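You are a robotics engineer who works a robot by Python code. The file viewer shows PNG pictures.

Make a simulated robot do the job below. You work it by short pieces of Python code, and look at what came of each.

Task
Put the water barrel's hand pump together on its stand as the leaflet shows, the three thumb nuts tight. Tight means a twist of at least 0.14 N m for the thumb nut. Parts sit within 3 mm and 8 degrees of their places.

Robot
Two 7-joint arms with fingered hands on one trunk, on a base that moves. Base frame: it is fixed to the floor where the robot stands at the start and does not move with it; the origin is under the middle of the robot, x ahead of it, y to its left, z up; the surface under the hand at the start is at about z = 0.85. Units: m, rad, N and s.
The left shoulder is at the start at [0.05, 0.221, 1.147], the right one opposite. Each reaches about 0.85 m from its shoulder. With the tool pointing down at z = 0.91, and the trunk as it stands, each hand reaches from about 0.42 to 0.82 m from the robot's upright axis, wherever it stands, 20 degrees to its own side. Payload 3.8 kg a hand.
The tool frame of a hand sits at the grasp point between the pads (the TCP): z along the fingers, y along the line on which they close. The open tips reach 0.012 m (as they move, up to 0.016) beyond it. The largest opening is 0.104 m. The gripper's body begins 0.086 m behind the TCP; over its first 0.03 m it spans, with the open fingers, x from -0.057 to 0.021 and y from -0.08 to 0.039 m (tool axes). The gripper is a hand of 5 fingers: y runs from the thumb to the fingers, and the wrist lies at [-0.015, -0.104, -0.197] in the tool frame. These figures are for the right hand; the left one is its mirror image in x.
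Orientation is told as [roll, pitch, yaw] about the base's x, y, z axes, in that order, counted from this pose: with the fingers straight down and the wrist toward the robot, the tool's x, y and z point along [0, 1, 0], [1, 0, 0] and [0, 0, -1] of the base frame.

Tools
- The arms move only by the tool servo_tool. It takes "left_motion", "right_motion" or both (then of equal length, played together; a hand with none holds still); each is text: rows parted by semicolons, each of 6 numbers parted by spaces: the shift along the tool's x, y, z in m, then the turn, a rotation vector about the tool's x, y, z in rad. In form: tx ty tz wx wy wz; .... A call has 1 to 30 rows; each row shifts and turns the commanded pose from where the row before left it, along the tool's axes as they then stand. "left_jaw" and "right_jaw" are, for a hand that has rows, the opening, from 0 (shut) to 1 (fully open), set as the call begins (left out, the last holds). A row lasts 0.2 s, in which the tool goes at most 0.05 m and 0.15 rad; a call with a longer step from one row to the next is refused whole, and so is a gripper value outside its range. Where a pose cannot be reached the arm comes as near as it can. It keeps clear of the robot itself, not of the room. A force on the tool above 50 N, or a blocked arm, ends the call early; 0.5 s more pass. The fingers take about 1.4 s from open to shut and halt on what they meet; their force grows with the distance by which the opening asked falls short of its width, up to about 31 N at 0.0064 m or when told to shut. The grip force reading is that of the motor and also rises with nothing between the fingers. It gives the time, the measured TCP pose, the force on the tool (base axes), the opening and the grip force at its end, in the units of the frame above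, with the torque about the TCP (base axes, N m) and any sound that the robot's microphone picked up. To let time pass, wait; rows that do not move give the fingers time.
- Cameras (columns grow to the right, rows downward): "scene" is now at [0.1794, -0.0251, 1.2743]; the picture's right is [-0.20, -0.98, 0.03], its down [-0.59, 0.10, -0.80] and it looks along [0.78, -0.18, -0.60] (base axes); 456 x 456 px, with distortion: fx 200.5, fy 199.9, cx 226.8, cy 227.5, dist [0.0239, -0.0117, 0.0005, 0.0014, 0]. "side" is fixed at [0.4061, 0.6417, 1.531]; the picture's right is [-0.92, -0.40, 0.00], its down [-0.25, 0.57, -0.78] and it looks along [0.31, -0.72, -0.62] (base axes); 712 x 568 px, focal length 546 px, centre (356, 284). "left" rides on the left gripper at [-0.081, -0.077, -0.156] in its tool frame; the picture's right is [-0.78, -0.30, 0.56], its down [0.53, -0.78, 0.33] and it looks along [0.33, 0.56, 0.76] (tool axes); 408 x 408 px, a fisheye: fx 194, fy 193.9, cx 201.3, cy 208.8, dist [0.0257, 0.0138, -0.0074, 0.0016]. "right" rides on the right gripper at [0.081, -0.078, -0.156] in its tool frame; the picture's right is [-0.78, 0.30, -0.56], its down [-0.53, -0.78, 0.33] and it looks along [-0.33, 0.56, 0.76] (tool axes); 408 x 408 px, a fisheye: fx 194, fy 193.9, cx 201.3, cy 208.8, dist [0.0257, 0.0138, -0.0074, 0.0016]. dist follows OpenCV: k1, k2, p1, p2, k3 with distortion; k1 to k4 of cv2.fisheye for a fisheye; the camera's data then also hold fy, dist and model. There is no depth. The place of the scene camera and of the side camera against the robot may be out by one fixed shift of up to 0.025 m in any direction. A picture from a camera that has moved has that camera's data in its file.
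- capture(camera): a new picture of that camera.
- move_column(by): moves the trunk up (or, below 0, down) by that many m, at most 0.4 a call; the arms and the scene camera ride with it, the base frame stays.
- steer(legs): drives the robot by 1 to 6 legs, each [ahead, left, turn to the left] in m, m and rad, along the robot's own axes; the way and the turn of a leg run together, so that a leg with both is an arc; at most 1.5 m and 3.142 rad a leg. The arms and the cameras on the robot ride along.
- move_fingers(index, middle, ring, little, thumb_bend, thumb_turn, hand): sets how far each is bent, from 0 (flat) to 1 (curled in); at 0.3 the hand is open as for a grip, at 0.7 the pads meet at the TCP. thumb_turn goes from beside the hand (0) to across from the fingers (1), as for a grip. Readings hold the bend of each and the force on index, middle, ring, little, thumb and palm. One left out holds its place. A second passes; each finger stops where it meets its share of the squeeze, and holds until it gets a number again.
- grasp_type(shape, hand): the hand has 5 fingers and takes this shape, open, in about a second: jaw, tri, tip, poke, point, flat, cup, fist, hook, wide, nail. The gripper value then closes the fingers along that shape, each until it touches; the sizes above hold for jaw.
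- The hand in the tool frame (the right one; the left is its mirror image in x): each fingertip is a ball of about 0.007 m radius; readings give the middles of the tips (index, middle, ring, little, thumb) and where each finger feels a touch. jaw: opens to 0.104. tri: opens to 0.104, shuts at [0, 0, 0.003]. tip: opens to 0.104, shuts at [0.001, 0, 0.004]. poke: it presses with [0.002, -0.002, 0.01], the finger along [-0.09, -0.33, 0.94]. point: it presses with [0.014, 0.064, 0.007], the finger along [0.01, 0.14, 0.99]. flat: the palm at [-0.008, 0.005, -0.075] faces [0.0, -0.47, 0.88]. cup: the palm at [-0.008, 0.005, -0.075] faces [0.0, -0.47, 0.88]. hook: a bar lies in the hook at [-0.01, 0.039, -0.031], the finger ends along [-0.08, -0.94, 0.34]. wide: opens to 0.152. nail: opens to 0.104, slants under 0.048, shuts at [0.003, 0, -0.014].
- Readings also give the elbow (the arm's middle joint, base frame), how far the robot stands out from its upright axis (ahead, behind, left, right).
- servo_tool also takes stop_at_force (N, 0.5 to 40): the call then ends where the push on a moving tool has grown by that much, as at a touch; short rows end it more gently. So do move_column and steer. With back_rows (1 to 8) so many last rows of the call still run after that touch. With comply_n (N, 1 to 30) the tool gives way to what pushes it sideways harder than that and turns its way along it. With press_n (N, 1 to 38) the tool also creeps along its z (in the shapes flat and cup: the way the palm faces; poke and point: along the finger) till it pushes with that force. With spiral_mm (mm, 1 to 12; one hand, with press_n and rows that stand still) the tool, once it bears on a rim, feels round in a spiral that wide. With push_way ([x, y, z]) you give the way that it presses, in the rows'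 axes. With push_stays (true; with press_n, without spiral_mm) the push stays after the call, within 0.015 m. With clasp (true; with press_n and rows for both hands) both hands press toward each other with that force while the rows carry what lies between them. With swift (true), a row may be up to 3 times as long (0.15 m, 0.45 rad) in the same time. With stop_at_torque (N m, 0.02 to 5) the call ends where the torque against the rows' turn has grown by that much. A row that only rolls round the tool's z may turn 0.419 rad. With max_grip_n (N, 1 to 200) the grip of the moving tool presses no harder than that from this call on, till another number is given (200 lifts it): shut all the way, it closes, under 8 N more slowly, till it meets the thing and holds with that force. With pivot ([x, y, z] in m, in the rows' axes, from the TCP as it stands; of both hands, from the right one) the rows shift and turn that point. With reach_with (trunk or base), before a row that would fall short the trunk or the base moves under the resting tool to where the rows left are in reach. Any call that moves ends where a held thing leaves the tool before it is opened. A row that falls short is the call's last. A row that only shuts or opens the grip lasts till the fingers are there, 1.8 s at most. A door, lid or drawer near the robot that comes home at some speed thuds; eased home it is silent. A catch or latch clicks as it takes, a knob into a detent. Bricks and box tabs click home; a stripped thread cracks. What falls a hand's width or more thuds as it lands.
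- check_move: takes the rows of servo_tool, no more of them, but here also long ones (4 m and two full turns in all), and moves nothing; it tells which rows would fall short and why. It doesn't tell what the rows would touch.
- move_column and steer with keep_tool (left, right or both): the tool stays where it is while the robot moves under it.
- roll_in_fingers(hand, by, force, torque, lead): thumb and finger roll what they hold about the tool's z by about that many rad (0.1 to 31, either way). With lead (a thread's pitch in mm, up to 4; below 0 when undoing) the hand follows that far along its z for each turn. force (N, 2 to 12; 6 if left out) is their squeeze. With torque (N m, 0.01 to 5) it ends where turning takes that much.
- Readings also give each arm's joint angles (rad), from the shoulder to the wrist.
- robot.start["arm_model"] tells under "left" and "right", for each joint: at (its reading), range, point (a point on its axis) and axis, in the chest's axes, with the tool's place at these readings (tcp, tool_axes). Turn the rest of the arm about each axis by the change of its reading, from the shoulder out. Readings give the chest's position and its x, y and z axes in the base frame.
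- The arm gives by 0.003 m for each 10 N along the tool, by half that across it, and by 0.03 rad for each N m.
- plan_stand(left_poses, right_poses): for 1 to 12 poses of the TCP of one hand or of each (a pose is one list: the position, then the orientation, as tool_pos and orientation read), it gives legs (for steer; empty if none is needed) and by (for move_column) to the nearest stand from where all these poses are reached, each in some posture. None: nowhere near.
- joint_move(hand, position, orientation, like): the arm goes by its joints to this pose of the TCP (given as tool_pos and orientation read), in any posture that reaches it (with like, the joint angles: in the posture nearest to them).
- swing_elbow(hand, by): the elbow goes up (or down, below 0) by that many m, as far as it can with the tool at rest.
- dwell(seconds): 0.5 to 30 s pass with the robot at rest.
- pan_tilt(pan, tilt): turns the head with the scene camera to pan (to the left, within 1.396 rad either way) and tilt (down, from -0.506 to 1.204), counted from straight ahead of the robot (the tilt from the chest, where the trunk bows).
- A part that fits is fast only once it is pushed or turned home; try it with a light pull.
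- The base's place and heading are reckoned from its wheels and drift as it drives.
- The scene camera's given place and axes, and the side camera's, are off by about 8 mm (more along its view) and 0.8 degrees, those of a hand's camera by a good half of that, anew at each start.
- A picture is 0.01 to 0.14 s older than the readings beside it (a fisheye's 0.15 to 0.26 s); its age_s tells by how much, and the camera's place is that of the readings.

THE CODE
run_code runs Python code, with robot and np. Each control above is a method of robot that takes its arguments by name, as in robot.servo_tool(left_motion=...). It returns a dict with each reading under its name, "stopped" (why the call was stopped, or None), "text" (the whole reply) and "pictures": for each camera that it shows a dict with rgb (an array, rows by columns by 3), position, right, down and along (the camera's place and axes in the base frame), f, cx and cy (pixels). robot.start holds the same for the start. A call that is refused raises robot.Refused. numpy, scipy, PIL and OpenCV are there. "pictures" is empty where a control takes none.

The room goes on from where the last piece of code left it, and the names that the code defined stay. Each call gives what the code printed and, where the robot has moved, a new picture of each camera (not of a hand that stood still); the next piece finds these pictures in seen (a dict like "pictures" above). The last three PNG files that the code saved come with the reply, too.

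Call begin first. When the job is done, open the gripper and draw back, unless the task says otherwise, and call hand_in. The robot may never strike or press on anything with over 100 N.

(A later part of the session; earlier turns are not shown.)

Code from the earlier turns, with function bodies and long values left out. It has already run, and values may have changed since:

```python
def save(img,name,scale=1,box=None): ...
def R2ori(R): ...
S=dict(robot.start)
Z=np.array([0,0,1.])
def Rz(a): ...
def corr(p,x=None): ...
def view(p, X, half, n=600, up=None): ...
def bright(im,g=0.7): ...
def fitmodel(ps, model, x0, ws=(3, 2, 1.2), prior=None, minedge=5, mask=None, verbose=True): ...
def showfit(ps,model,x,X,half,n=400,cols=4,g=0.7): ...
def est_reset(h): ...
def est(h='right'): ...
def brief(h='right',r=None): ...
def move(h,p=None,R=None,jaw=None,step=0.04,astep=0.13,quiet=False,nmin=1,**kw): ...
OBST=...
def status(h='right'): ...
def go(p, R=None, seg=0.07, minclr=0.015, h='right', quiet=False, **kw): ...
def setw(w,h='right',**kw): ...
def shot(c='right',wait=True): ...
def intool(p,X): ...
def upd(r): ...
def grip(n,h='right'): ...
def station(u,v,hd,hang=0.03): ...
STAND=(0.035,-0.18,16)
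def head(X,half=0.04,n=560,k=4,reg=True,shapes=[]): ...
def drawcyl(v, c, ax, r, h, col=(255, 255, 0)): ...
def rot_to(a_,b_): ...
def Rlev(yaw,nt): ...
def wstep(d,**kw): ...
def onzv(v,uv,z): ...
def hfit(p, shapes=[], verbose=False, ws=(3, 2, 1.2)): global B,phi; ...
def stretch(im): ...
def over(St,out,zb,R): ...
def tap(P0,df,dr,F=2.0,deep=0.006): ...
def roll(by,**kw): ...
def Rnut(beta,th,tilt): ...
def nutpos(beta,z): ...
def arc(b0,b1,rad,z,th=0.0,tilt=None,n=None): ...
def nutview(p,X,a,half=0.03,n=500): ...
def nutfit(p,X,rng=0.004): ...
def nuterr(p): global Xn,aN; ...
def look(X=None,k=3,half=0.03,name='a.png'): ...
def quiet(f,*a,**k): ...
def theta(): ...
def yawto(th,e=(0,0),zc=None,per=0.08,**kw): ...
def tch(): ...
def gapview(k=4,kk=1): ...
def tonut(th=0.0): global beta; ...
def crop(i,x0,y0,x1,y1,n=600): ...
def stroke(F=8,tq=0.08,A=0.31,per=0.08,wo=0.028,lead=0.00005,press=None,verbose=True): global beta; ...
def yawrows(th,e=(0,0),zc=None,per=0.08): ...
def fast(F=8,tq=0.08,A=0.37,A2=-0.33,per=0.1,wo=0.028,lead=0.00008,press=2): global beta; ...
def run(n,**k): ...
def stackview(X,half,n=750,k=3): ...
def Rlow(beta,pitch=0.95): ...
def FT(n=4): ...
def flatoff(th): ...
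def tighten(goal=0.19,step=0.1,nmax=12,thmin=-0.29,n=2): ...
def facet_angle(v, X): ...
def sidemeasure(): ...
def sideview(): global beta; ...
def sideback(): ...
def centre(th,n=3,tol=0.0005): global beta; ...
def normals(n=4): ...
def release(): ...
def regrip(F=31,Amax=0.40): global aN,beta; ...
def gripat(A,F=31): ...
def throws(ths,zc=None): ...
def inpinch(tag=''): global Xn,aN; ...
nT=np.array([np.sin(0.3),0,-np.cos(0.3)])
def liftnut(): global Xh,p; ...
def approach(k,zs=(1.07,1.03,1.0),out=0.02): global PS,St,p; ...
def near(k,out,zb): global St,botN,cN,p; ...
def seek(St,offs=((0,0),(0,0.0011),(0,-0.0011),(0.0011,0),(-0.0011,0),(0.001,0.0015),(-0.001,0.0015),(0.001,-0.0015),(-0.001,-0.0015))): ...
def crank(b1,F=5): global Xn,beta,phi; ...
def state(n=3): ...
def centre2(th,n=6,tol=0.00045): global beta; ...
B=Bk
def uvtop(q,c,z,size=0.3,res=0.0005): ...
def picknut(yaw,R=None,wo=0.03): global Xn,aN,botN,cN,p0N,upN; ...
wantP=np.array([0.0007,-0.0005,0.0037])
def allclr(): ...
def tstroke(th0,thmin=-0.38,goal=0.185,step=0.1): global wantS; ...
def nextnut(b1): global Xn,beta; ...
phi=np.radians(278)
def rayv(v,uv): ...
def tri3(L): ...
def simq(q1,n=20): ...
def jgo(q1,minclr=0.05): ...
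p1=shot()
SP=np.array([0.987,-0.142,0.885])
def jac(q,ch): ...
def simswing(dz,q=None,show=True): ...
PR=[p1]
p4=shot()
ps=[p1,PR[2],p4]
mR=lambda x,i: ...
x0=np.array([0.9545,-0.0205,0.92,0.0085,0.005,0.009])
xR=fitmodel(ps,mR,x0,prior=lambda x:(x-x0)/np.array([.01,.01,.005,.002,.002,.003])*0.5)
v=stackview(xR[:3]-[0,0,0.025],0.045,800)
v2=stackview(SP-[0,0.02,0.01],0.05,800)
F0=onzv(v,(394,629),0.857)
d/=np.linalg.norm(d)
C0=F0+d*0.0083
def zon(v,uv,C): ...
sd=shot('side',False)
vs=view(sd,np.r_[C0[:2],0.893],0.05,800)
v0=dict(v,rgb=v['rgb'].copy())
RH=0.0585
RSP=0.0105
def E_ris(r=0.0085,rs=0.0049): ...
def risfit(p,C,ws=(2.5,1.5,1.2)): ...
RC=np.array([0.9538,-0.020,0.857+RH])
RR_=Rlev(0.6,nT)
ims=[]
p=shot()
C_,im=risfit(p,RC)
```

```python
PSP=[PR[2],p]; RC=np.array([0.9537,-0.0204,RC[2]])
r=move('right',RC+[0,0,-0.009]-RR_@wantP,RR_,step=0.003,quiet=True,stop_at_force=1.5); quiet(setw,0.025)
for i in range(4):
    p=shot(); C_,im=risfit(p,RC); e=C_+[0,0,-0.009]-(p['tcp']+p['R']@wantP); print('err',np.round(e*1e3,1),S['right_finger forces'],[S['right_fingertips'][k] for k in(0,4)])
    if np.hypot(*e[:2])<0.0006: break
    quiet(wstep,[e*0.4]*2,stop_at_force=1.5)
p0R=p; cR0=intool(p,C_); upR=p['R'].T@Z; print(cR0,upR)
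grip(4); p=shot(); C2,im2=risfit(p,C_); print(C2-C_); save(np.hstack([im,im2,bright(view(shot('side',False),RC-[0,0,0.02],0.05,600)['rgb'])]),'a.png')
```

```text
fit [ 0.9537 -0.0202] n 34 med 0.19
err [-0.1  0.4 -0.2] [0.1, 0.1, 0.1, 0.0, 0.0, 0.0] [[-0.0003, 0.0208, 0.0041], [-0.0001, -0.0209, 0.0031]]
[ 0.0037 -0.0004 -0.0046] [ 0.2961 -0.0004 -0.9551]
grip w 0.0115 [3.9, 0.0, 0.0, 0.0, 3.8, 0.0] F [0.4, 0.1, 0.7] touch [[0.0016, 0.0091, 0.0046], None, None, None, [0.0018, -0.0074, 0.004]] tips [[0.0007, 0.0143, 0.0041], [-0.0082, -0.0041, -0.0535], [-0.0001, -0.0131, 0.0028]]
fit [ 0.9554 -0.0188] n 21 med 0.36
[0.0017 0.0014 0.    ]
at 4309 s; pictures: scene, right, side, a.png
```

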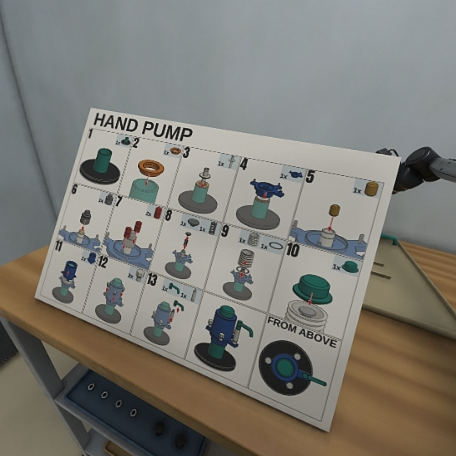

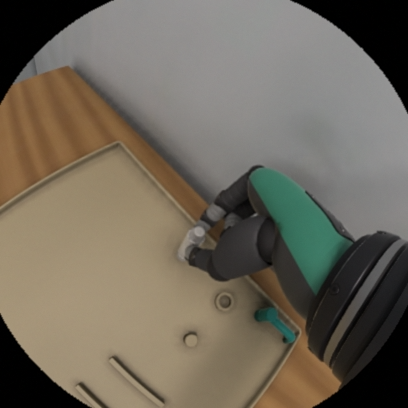

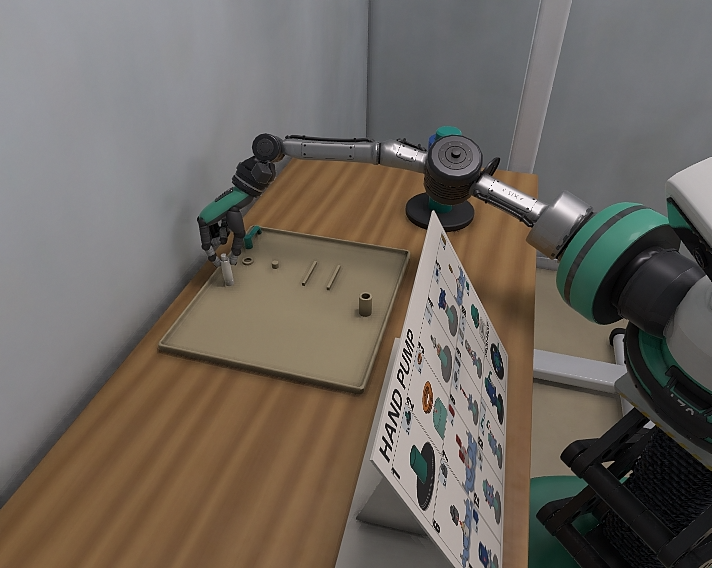

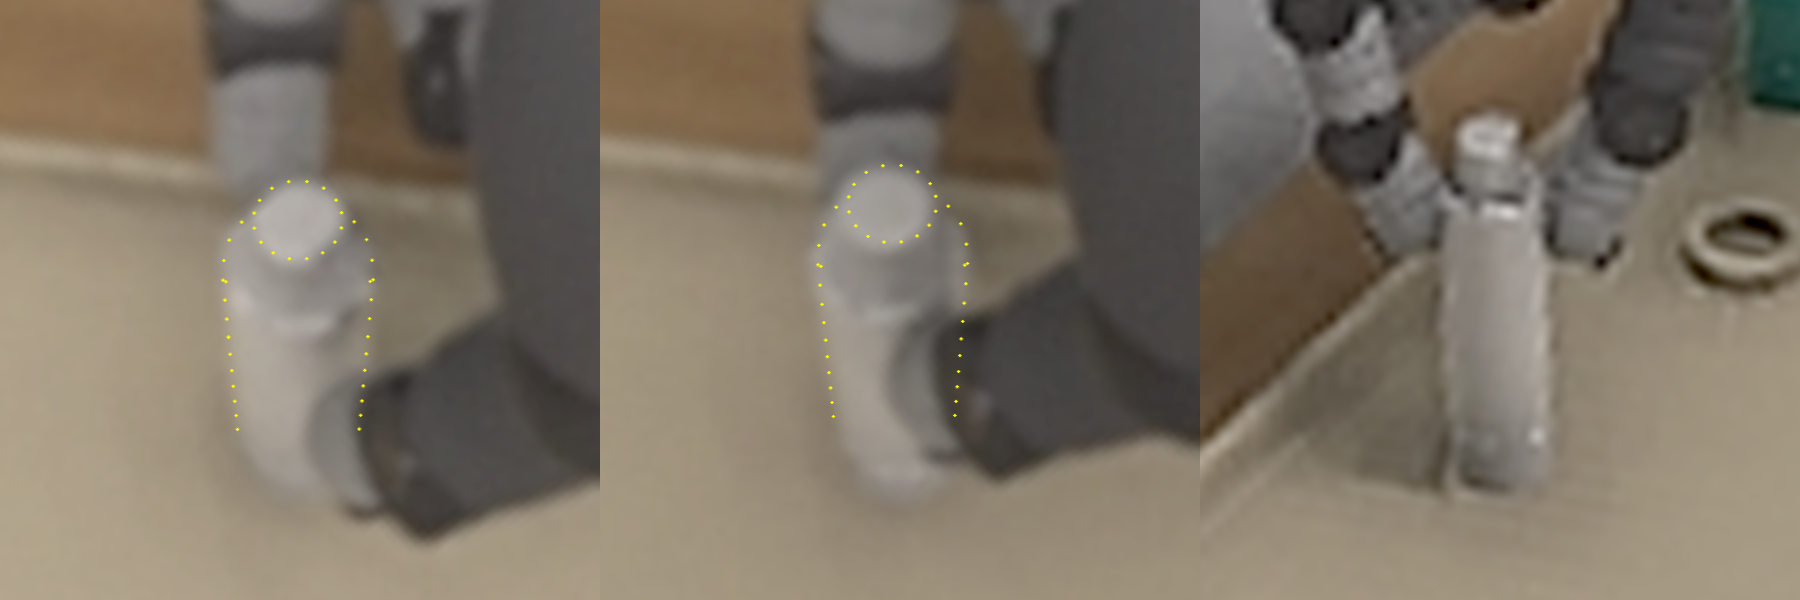

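```python
grip(8); r=wstep([[0,0,0.003]]*10); print(r['stopped'],tch(),S['right_finger forces'])
go([0.91,0.0,0.985],minclr=-0.01); print(tch(),S['right_finger forces'],[S['right_fingertips'][k] for k in(0,4)])
p=shot(); sd=shot('side',False); Cs=p['tcp']+p['R']@cR0
a=view(p,Cs-[0,0,0.02],0.04,750); b=view(sd,Cs-[0,0,0.025],0.05,750)
for w in(a,b): w['rgb']=bright(w['rgb']); drawcyl(w,Cs+[0,0,RSP],Z,0.0049,RSP); drawcyl(w,Cs,Z,0.0085,RH)
save(np.hstack([a['rgb'],b['rgb']]),'a.png')
```

```text
grip w 0.0101 [7.2, 0.0, 0.1, 0.1, 7.2, 0.0] F [0.8, -0.2, -0.2] touch [[0.0033, 0.008, 0.0045], None, None, None, [0.0007, -0.0062, 0.0044]] tips [[0.0005, 0.0131, 0.0033], [-0.0074, -0.0023, -0.0587], [-0.0001, -0.0131, 0.0028]]
None [[1.8, 8.8, 3.8], [1.6, -7.0, 3.3]] [7.1, 0.0, 0.1, 0.0, 7.2, 0.1]
at [ 0.9096 -0.0022  0.986 ] [ 0.3   -0.001  0.597] clr ('wall', 19, 0.04) q [-0.161, 2.025, 0.403, 0.944, 2.29, -1.075, -0.033]
[[1.6, 9.1, 4.2], [2.4, -7.1, 3.2]] [7.0, 0.1, 0.0, 0.0, 7.2, 0.0] [[0.0005, 0.0131, 0.0033], [0.001, -0.013, 0.0026]]
at 4314 s; pictures: scene, right, side, a.png
```

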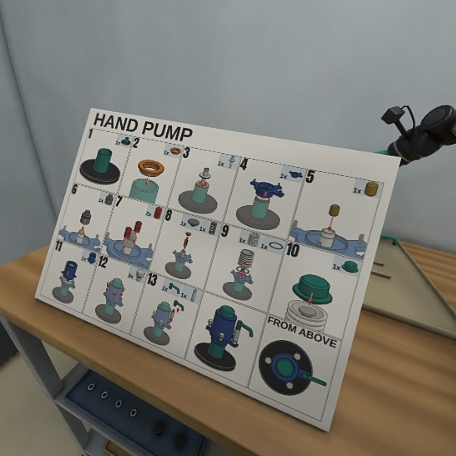

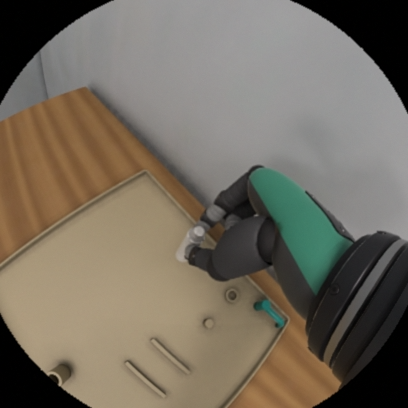

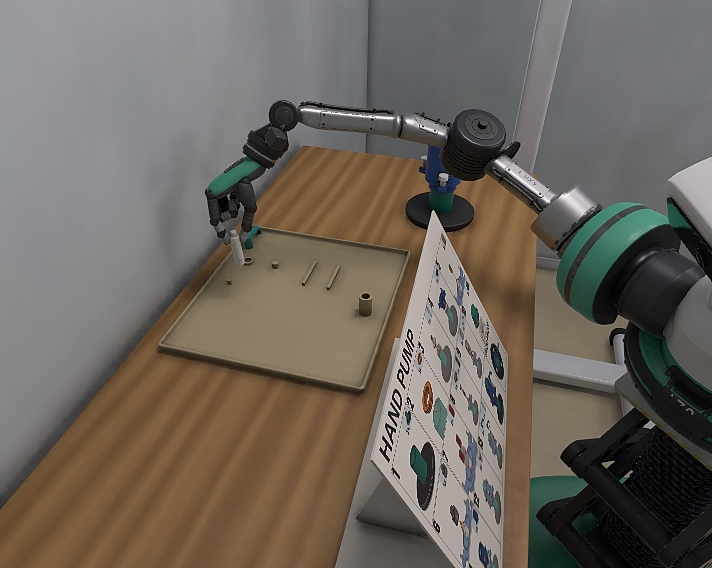

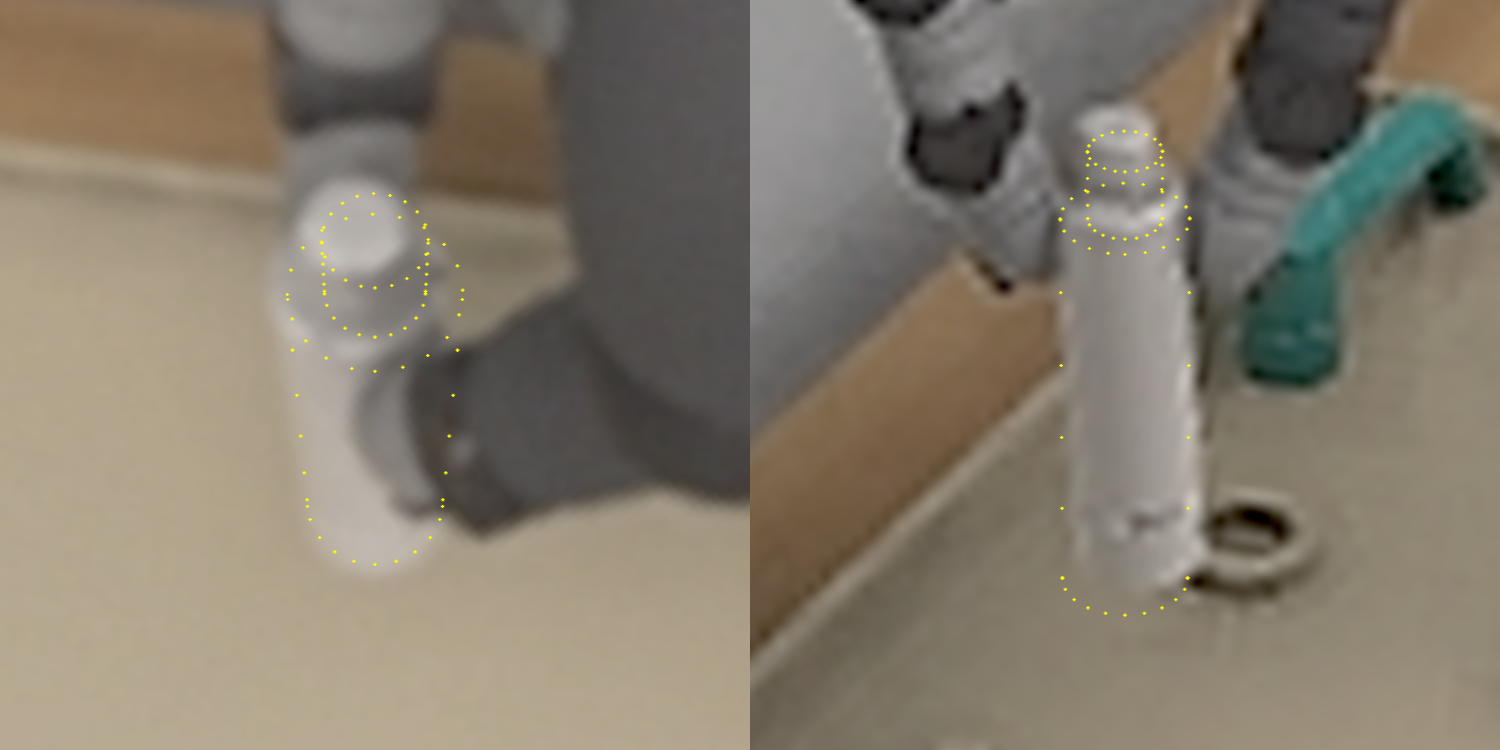

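```python
def E_ris2(r=0.0085,rs=0.0049):
    return [('s',-RH+0.003,-0.003,r,1,0,14),('s',-RH+0.003,-0.003,r,-1,0,14),('c',RSP-0.0007,rs-0.0002,-100,100,-1,8),('c',RSP-0.0007,rs-0.0002,120,240,0,6),('c',-0.0008,r-0.0002,75,130,0,3),('c',-0.0008,r-0.0002,230,285,0,3),('c',-RH+0.0005,r-0.0002,-70,70,0,9)]
def rishand(hp,ext,c0,a0,ws=(3,2,1.2),sz=0.0007):
    # hp: hand picture; ext: list of (picture, tcp, R); pose in the tool frame
    e1=np.cross([0,1.,0],a0); e1/=np.linalg.norm(e1); e2=np.cross(a0,e1)
    ps=[hp]+[e[0] for e in ext]; T=[(hp['tcp'],hp['R'])]+[e[1:] for e in ext]
    def ca(x):
        a=a0+x[3]*e1+x[4]*e2; return c0+x[0]*e1+x[1]*e2+x[2]*a0,a/np.linalg.norm(a)
    def m(x,i):
        c,a=ca(x); sh=0
        if i: q=corr(ps[i]); d=T[i][0]-np.array(q['position']); d/=np.linalg.norm(d); u=np.cross(d,Z); u/=np.linalg.norm(u); sh=x[3+2*i]*u+x[4+2*i]*np.cross(d,u)
        return [(T[i][0]+T[i][1]@c+sh,T[i][1]@a,E_ris2())]
    x0=np.zeros(5+2*len(ext)); sg=np.r_[0.004,0.004,sz,0.08,0.08,[0.006]*(2*len(ext))]
    x=fitmodel(ps,m,x0,ws=ws,prior=lambda x:x/sg*0.5); c,a=ca(x)
    return c,a,showfit(ps,m,x,T[0][0]+T[0][1]@c-[0,0,0.022],0.042,600) if all(np.allclose(t[0],T[0][0],atol=0.003) for t in T) else None
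cR,aR,im=rishand(p,[(sd,p['tcp'],p['R'])],cR0+[0.001,0.0015,0],upR,ws=(4,3,2,1.2)); print(cR,aR,p['R']@aR); save(im,'a.png')
```

```text
fit [-0.0005 -0.0007  0.     -0.0156  0.0445  0.0003 -0.0039] n 83 med 0.15
[ 0.0052  0.0004 -0.0045] [ 0.3107  0.0441 -0.9495] [0.0279 0.0376 0.9989]
at 4314 s; pictures: a.png
```

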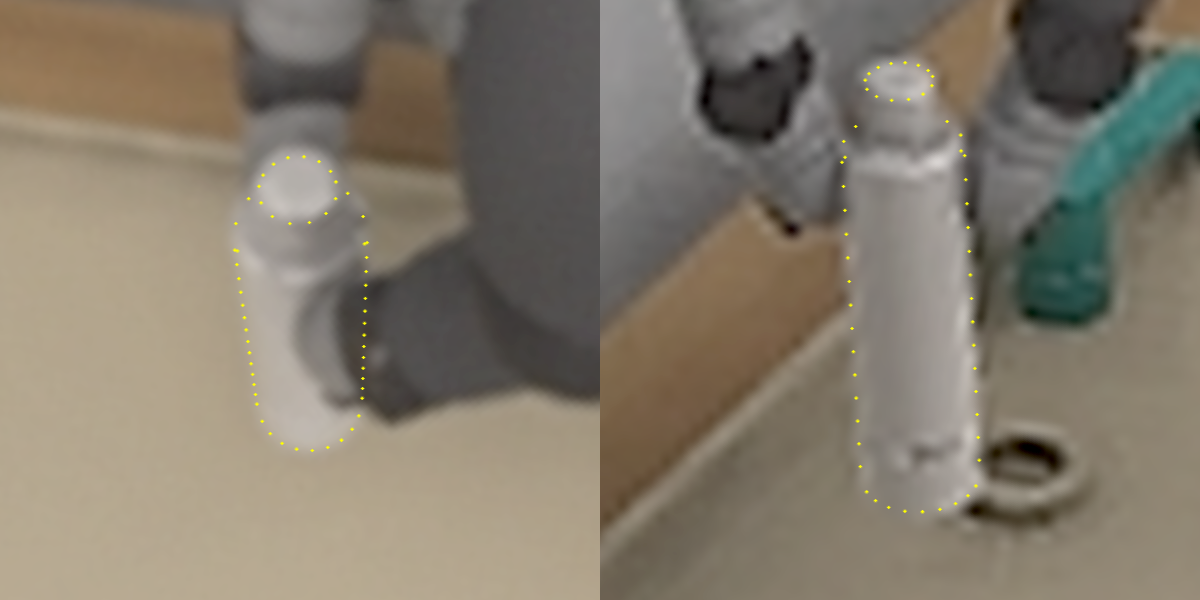

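```python
PSP.append(p); PSP.append(p0R); OBST.pop('riser',None)
go([0.86,0.04,1.07],Rlev(0.5,nT),minclr=0.02); go([0.80,0.05,1.14],Rlev(0.42,nT),minclr=0.02); print(tch())
r=upd(robot.swing_elbow(hand='right',by=0.08)); est_reset('right'); status()
station(*STAND,hang=0.055); print(tch(),S['right_finger forces']); brief()
p=shot(); sd=shot('side',False); Cs=p['tcp']+p['R']@cR; hv=head(Cs-[0,0,0.025],0.05,600,k=1,reg=False); sc=shot('scene',False)
cR2,aR2,im=rishand(p,[(sd,p['tcp'],p['R']),(sc,p['tcp'],p['R'])],cR,aR,ws=(4,3,2,1.2)); print(cR2,aR2); save(im,'a.png')
```

```text
at [0.8612 0.041  1.0703] [0.299 0.004 0.502] clr ('wall', 19, 0.062) q [0.005, 2.164, 0.37, 1.077, 2.199, -1.131, 0.29]
at [0.7993 0.0508 1.1406] [0.298 0.002 0.421] clr ('wall', 19, 0.115) q [0.206, 2.253, 0.344, 1.225, 2.14, -1.234, 0.539]
[[1.5, 9.7, 4.0], [1.7, -6.8, 2.6]]
right q [0.258, 2.506, -0.035, 1.225, 2.573, -1.068, 0.36] elbow uv [ 0.436 -0.313] z 1.238 clr ('table', 0, 0.124) chest z 1.0181
sim ('table', 0, 0.124) tcp ends [ 0.7826 -0.3614  1.1392] nearest pump 0.151
base [ 0.0302 -0.1822] 15.865297852086153 None [0.612, 0.392, 0.68, 0.558]
right q [0.258, 2.505, -0.031, 1.225, 2.571, -1.07, 0.361] elbow uv [ 0.282 -0.52 ] z 1.239 clr ('core', 16, 0.174) chest z 1.0194
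[[1.5, 8.8, 3.8], [2.1, -8.5, 3.1]] [7.2, 0.0, 0.0, 0.1, 7.3, 0.0]
right t=4322 pos [ 0.7816 -0.3644  1.1393] ori [ 0.298  0.004 -0.078] F [-0.4, 0.3, 0.0] T [-0.01, -0.01, -0.01] w 0.0119 grip 7.7 ff [7.2, 0.0, 0.0, 0.1, 7.3, 0.0]
fit [-0.0004  0.0003  0.0001  0.0045  0.002   0.0007 -0.0015  0.0005 -0.0045] n 136 med 0.17
[ 0.0056  0.0007 -0.0044] [ 0.3064  0.0461 -0.9508]
at 4324 s; pictures: scene, right, left, side, a.png
```

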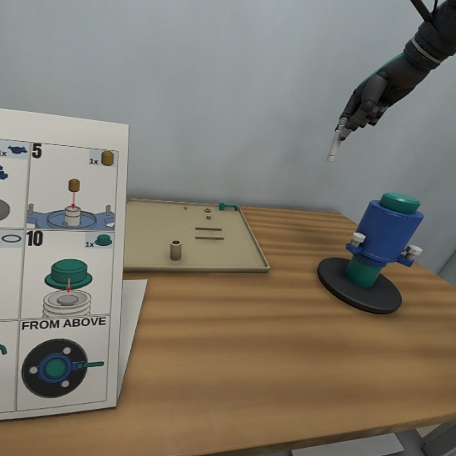

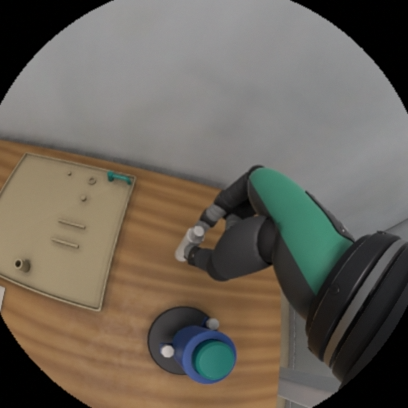

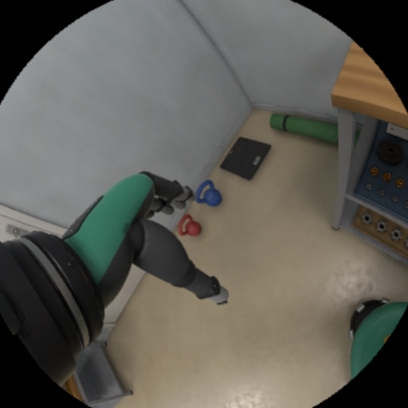

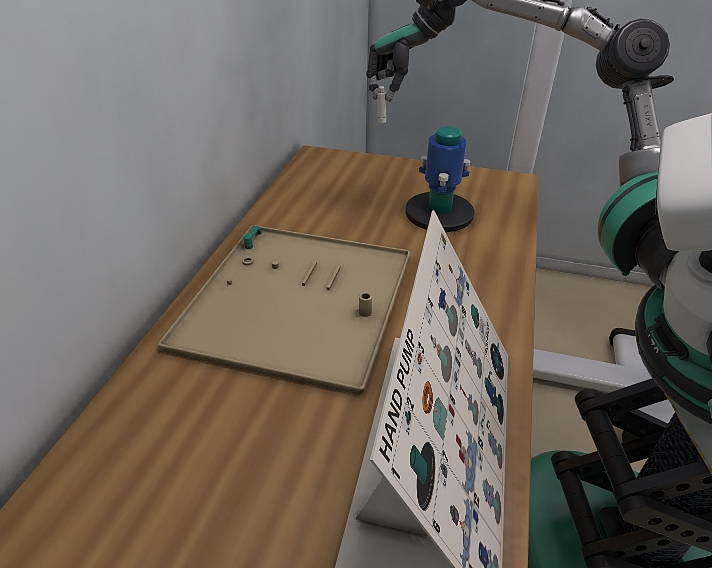

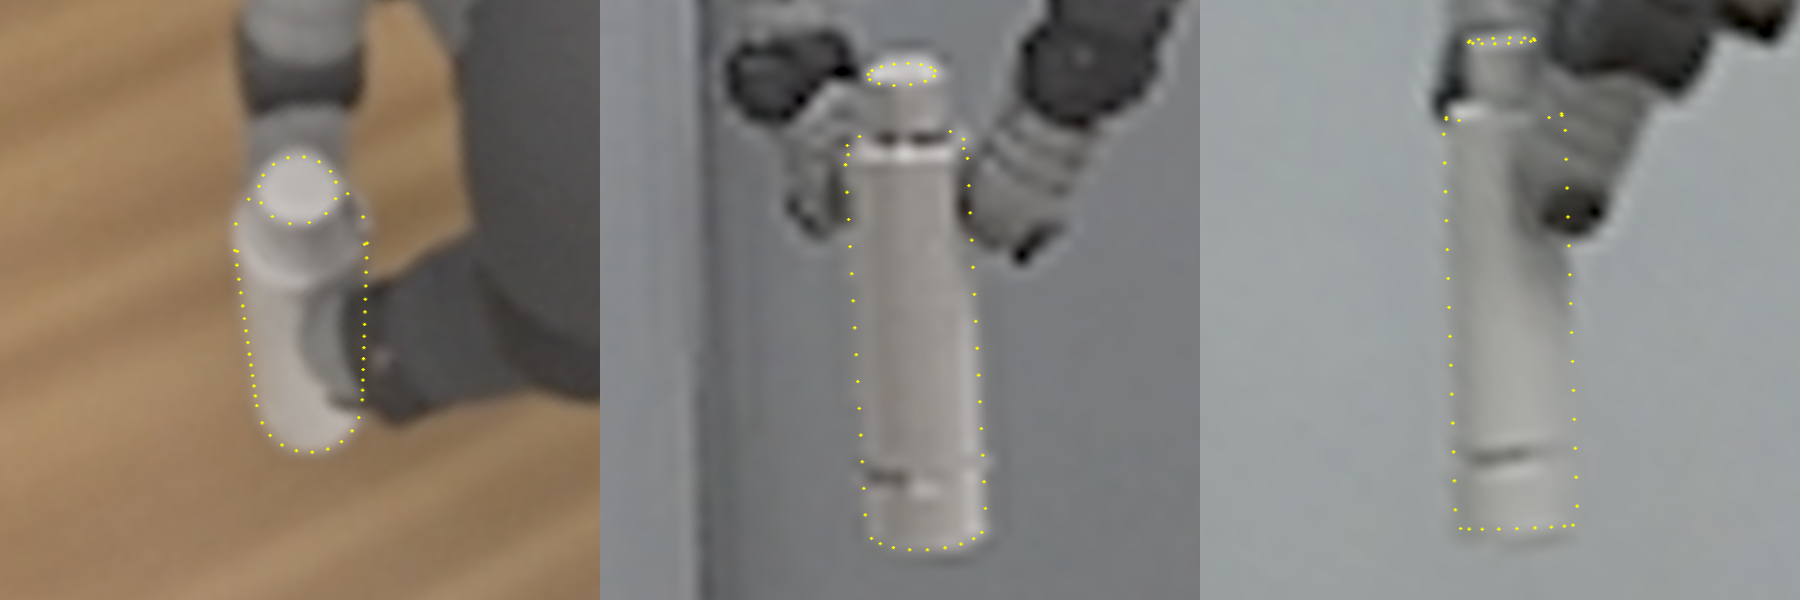

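```python
cR=(cR+cR2)/2; aR=(aR+2*aR2); aR/=np.linalg.norm(aR); RH=0.0595; botR=cR-aR*RH
p=shot(); m,x=hfit(p,verbose=True,ws=(5,3,2,1.2)); print(B,np.degrees(phi)%360)
def Rup(R0,a): return rot_to(R0@a,Z)@R0
beta=np.radians(281); outS=Rz(beta)@[1.,0,0]; RS=Rup(Rnut(beta,0,0.3),aR); print(R2ori(RS),botR)
go([0.765,-0.47,1.125],RS,minclr=0.02); allclr()
go(np.r_[B[:2],1.11]+outS*0.095,RS,minclr=0.02); allclr(); status(); print(tch())
```

```text
fit [ 0.6606 -0.455   4.9883] n 27 med 0.27
[ 0.6606 -0.455   0.9508] 285.809291903266
[ 0.3133 -0.0454  0.1917] [-0.013  -0.0021  0.0521]
at [ 0.7633 -0.4707  1.1238] [ 0.314 -0.048  0.19 ] clr ('pole', 11, 0.148) q [0.367, 2.129, 0.112, 1.061, 2.381, -1.299, -0.045]
{'board': (0, 0.321), 'table': (0, 0.187), 'wall': (19, 0.268), 'pole': (11, 0.148), 'pump': (9, 0.226), 'core': (16, 0.161), 'holder': (0, 0.469)}
at [ 0.6787 -0.5482  1.1112] [ 0.316 -0.047  0.197] clr ('pole', 15, 0.053) q [0.984, 2.035, -0.269, 1.222, 2.222, -1.463, -0.079]
{'board': (0, 0.321), 'table': (0, 0.187), 'wall': (19, 0.362), 'pole': (15, 0.053), 'pump': (16, 0.239), 'core': (16, 0.187), 'holder': (0, 0.469)}
right q [0.984, 2.035, -0.269, 1.222, 2.222, -1.463, -0.079] elbow uv [ 0.212 -0.634] z 1.122 clr ('pole', 15, 0.053) chest z 1.019
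[[2.0, 8.1, 4.2], [1.8, -8.8, 2.6]]
at 4329 s; pictures: scene, right, side
```

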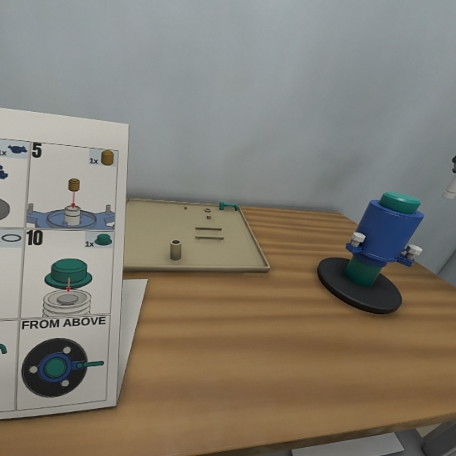

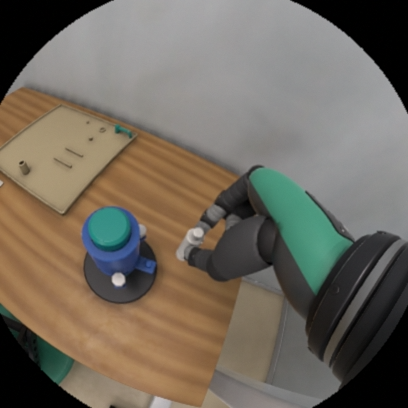

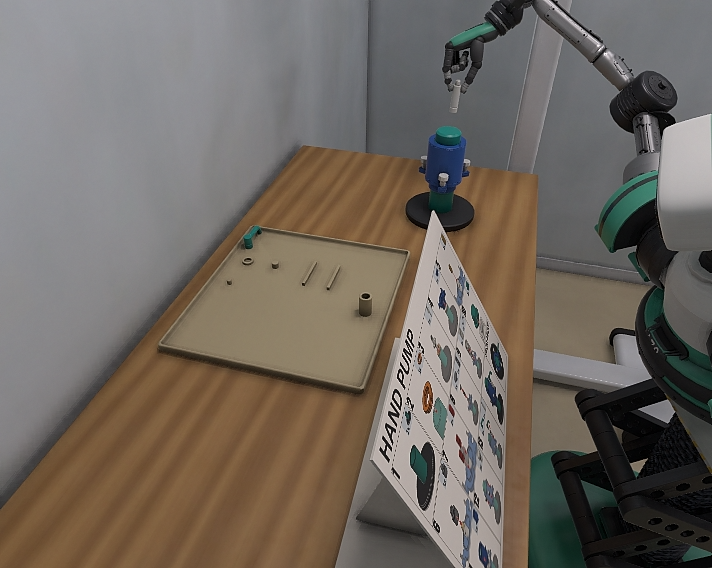

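```python
def overR(P,out,zb): return np.r_[P[:2]+outS[:2]*out,zb]-RS@botR
PEG=np.array([0.6745,-0.510,0.9595]); phi=np.radians(282)
go(overR(PEG,0.03,1.0),RS,stop_at_force=2.5,quiet=True); p=shot(); m,x=hfit(p,verbose=True); print(B,np.degrees(phi)%360); pA=p
go(overR(PEG,0.025,0.966),RS,stop_at_force=2); p=shot(); m,x=hfit(p,verbose=True); print(B,np.degrees(phi)%360)
va=view(pA,PEG,0.025,750); va['rgb']=bright(va['rgb']); vb=stackview(PEG,0.025,750)
for w in(va,vb): drawcyl(w,PEG,Z,0.0043,0.007)
nb=est()[0]+est()[1]@botR; drawcyl(vb,nb+[0,0,RH],Z,0.0085,RH,(255,0,0))
save(np.hstack([va['rgb'],vb['rgb']]),'a.png')
```

```text
fit [ 0.6577 -0.4555  4.8564] n 22 med 0.14
[ 0.6577 -0.4555  0.9508] 278.2504073172237
at [ 0.6797 -0.5392  1.0182] [ 0.309 -0.044  0.192] clr ('pole', 15, 0.064) q [1.321, 2.075, -0.757, 1.518, 2.208, -1.225, -0.082]
fit [ 0.6587 -0.453   4.8948] n 26 med 0.15
[ 0.6587 -0.453   0.9508] 280.45304327427806
elev 68.84551731793489
at 4338 s; pictures: scene, right, side, a.png
```

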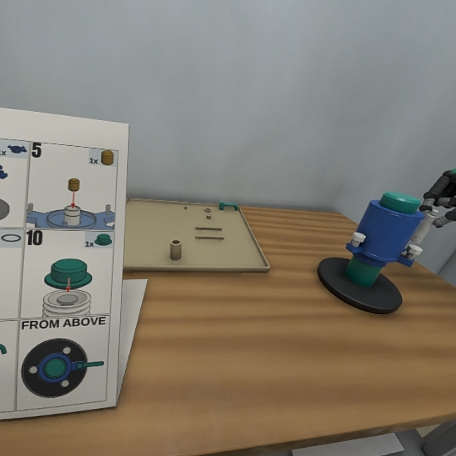

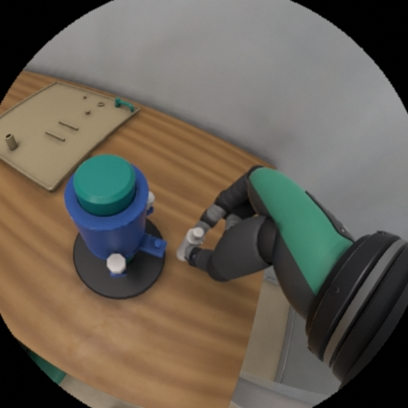

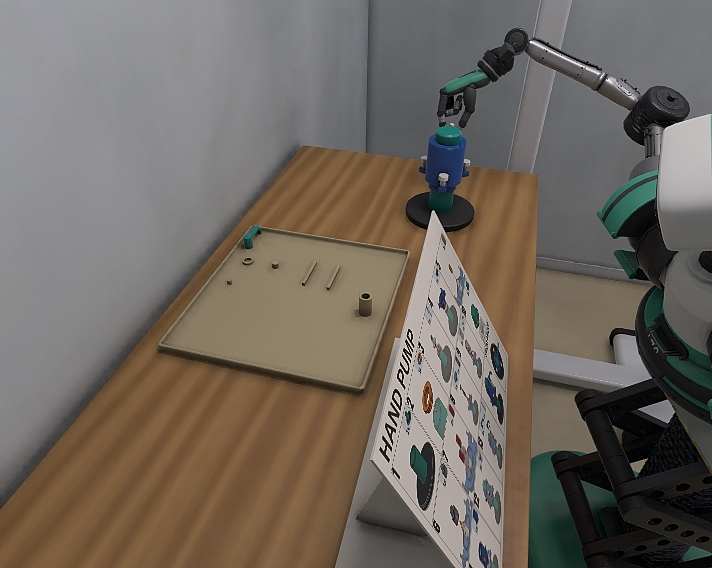

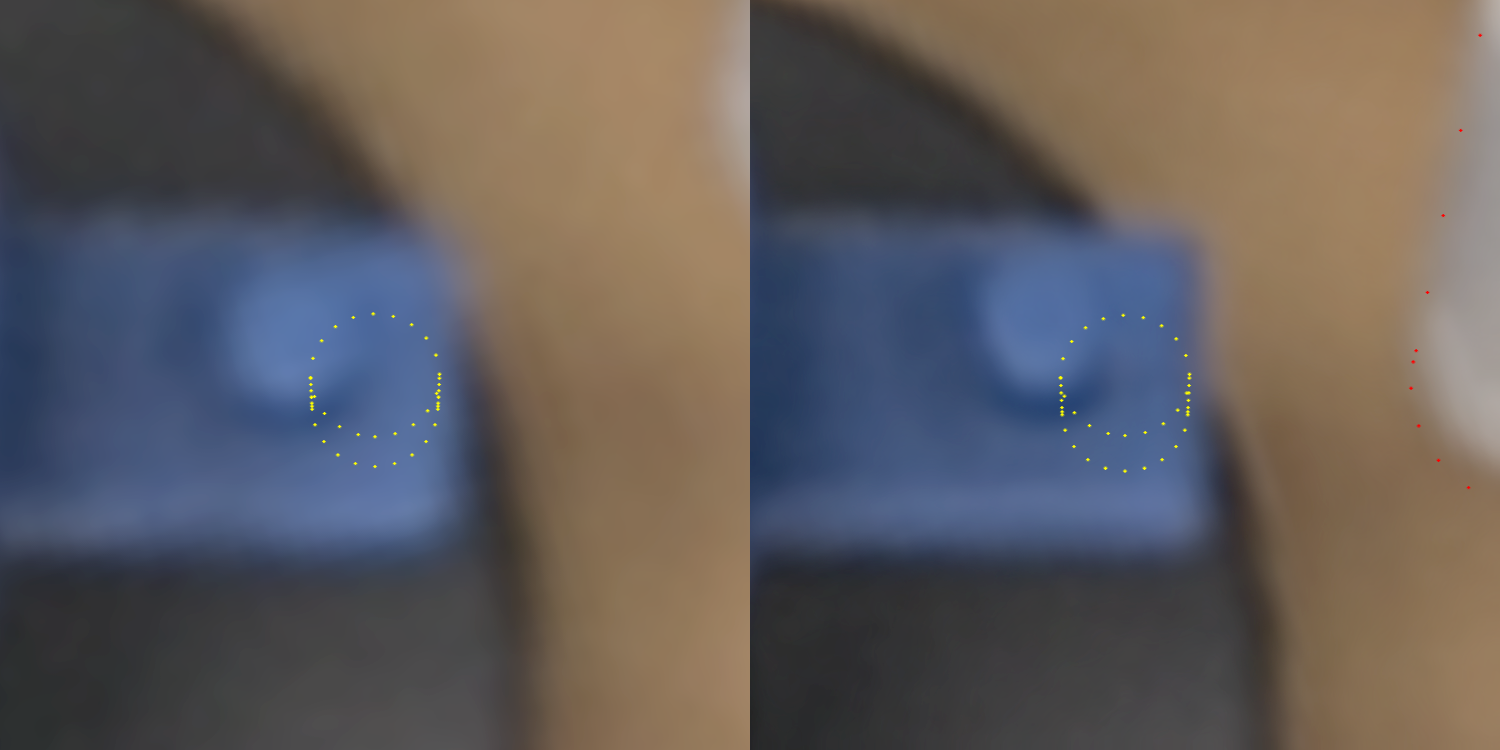

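```python
PEG=onzv(vb,(292,320),0.9595); print(PEG,onzv(va,(292,330),0.9595))
move('right',overR(PEG,0.016,0.965),RS,step=0.003,stop_at_force=1.5,quiet=True)
def pegfit(p,P,ws=(2,1.5,1.2)):
    E=[('c',-0.0003,0.0042,-110,110,-1,14),('c',-0.0065,0.0045,-60,60,1,7)]
    m=lambda x,i:[(np.r_[x,P[2]],Z,E)]
    return np.r_[fitmodel([p],m,P[:2],ws=ws,minedge=1,prior=lambda x:(x-P[:2])/0.003*0.3),P[2]]
p=shot(); c_,a_,im=rishand(p,[],cR,aR,ws=(2,1.5,1.2)); print('in hand',np.round((c_-a_*RH-botR)*1e3,1),a_)
P2=pegfit(p,PEG); print(P2-PEG)
w=view(p,PEG+outS*0.008,0.025,800); w['rgb']=bright(w['rgb']); w0=w['rgb'].copy(); drawcyl(w,PEG,Z,0.0043,0.007); nb=p['tcp']+p['R']@botR; drawcyl(w,p['tcp']+p['R']@cR,p['R']@aR,0.0085,RH,(255,0,0))
hv=head(PEG+[0,0,0.02],0.05,800,k=3,reg=False); hv['rgb']=bright(hv['rgb']); drawcyl(hv,PEG,Z,0.0043,0.007); drawcyl(hv,nb+[0,0,RH],Z,0.0085,RH,(255,0,0))
save(np.hstack([w['rgb'],hv['rgb']]),'a.png'); print(nb)
```

```text
[ 0.6769 -0.5037  0.9595] [ 0.676  -0.5038  0.9595]
fit [-0.0005  0.0006 -0.     -0.0002  0.0028] n 27 med 0.06
in hand [0.4 0.4 0.2] [ 0.308   0.0482 -0.9502]
fit [ 0.6758 -0.5053] n 19 med 0.20
[-0.0012 -0.0017  0.    ]
[ 0.6798 -0.5195  0.9645]
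at 4344 s; pictures: scene, right, side, a.png
```

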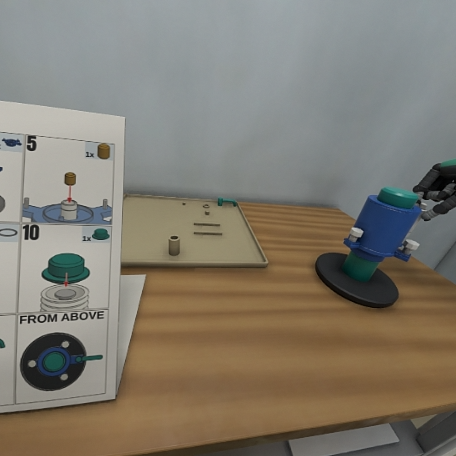

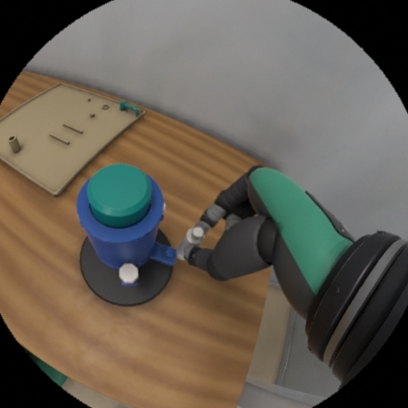

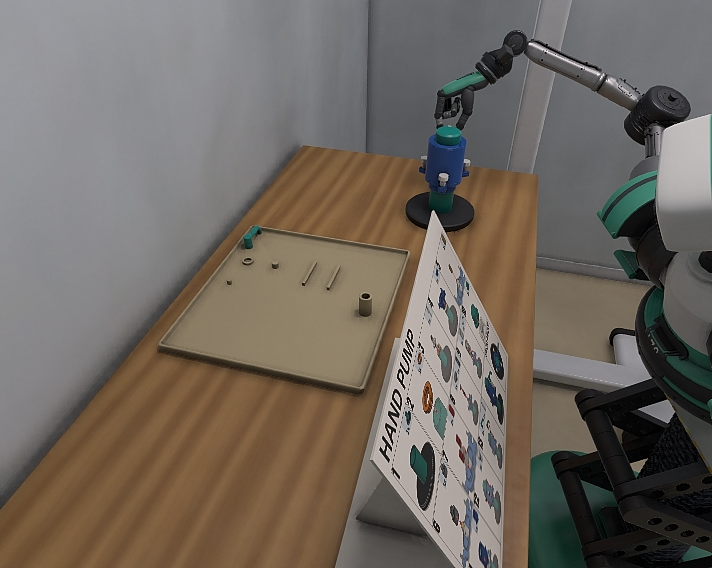

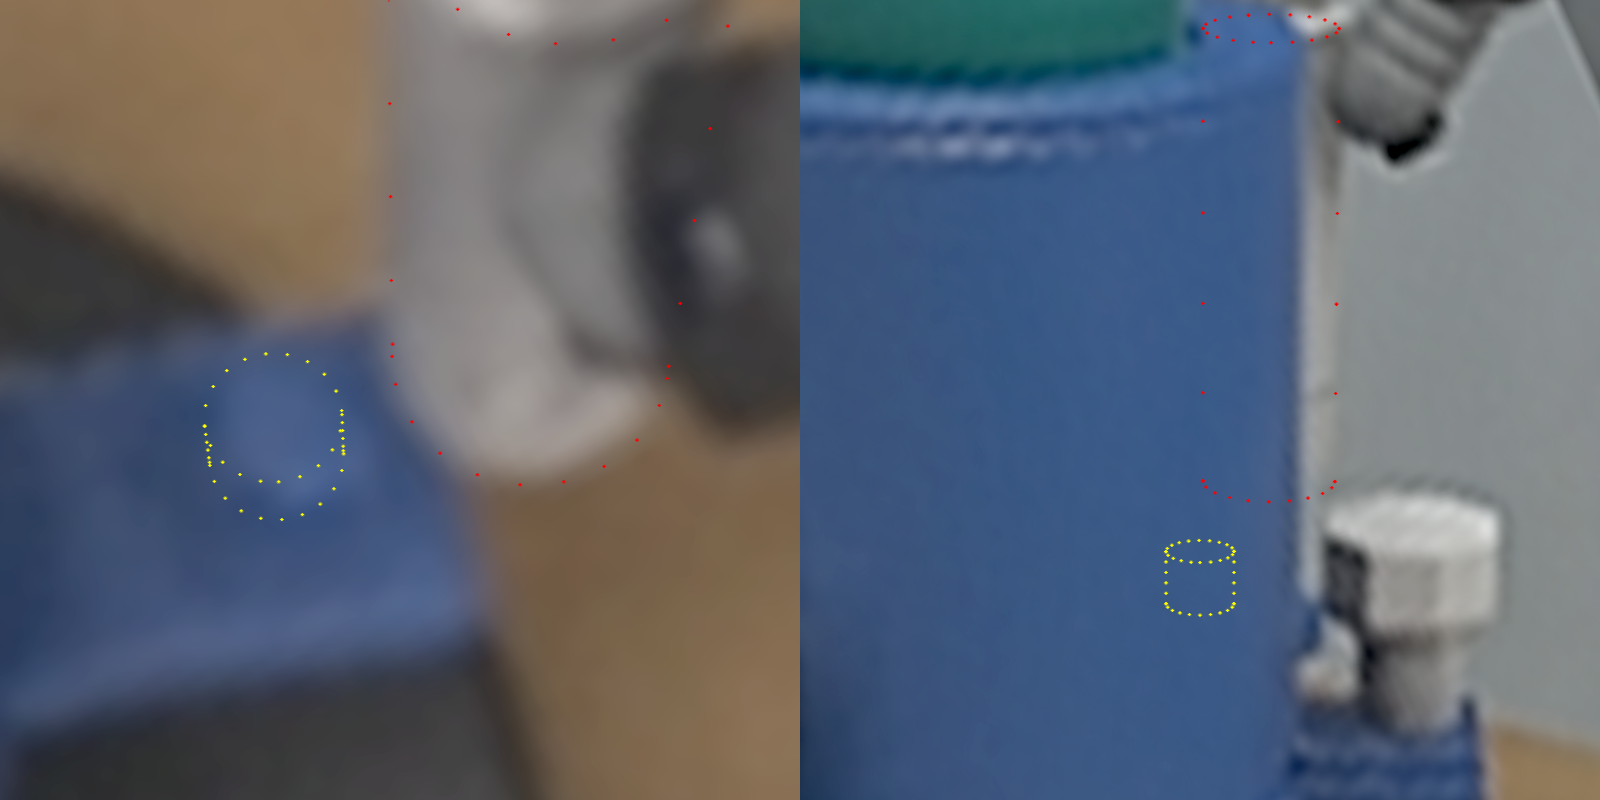

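```python
cR,aR=(cR+c_)/2,(aR+a_)/np.linalg.norm(aR+a_); botR=c_-a_*RH; PEG=(PEG+P2)/2; tgS=np.cross(Z,outS)
move('right',overR(PEG,0.0,0.9645),RS,step=0.002,stop_at_force=1.5,quiet=True)
def foot(): p0,Ra=est(); return p0+Ra@botR
def rep(tag=''):
    r=upd(robot.dwell(seconds=0.6)); F=np.array(S['right_mean force']); nb=foot()
    print(tag,'foot r %.1f t %.1f z %.4f'%((nb-PEG)@outS*1e3,(nb-PEG)@tgS*1e3,nb[2]),'Fr %.1f Ft %.1f Fz %.1f'%(F@outS,F@tgS,F[2]),'ff',S['right_finger forces'][0],S['right_finger forces'][4],tch(),r.get('heard','')); return F
F=rep('start'); e=PEG-foot(); e[2]=0
if np.hypot(*e[:2])>0.0005: quiet(wstep,[e*0.4]*2); rep('trim')
for i in range(14):
    r=quiet(wstep,[[0,0,-0.001]]); F=rep(r.get('heard',''))
    if F[2]>1.8 or np.hypot(*F[:2])>2 or tch() is None: break
p=shot(); w=view(p,PEG+[0,0,0.005],0.03,800); w['rgb']=bright(w['rgb']); drawcyl(w,PEG,Z,0.0043,0.007); drawcyl(w,p['tcp']+p['R']@cR,p['R']@aR,0.0085,RH,(255,0,0)); save(w,'a.png')
```

```text
start foot r 0.3 t -0.1 z 0.9644 Fr -0.0 Ft -0.1 Fz -0.1 ff 7.1 7.1 [[0.7, 8.9, 4.4], [1.2, -7.8, 3.0]] 
 foot r 0.3 t -0.0 z 0.9631 Fr 0.4 Ft -0.2 Fz 0.0 ff 6.8 7.1 [[0.7, 9.6, 3.8], [1.0, -7.1, 3.0]] 
 foot r 0.3 t -0.0 z 0.9621 Fr -0.0 Ft -0.3 Fz 0.1 ff 6.9 6.9 [[0.7, 9.1, 3.6], [1.4, -6.7, 3.0]] 
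 foot r 0.0 t -0.2 z 0.9609 Fr 0.1 Ft -0.0 Fz -0.3 ff 6.9 6.9 [[0.7, 8.9, 4.1], [1.2, -7.1, 3.1]] 
 foot r -0.1 t -0.1 z 0.9598 Fr 0.1 Ft 0.2 Fz 0.0 ff 5.8 5.7 [[0.9, 8.7, 3.9], [2.3, -6.6, 3.3]] 
 foot r 0.0 t 0.6 z 0.9589 Fr -0.0 Ft 0.1 Fz -0.1 ff 5.7 5.8 [[0.7, 8.4, 4.4], [1.6, -7.3, 2.5]] 
 foot r 0.1 t 0.1 z 0.9580 Fr 0.1 Ft -0.2 Fz -0.4 ff 6.3 6.2 [[2.4, 8.6, 4.4], [1.1, -6.4, 2.7]] 
 foot r 0.2 t -0.1 z 0.9572 Fr -0.0 Ft 0.2 Fz -0.1 ff 6.3 6.3 [[2.4, 9.1, 4.6], [0.9, -7.0, 3.3]] 
 foot r 0.4 t -0.2 z 0.9561 Fr 0.5 Ft 0.4 Fz 0.1 ff 6.2 6.2 [[1.6, 9.4, 4.3], [2.0, -6.9, 3.1]] 
 foot r 0.3 t -0.5 z 0.9551 Fr 1.4 Ft 0.0 Fz 0.5 ff 2.6 0.0 [[3.6, 1.9, 3.7], None] 
 foot r 0.3 t -0.3 z 0.9543 Fr 1.9 Ft 0.2 Fz 0.7 ff 0.0 0.0 None
at 4360 s; pictures: scene, right, side, a.png
```

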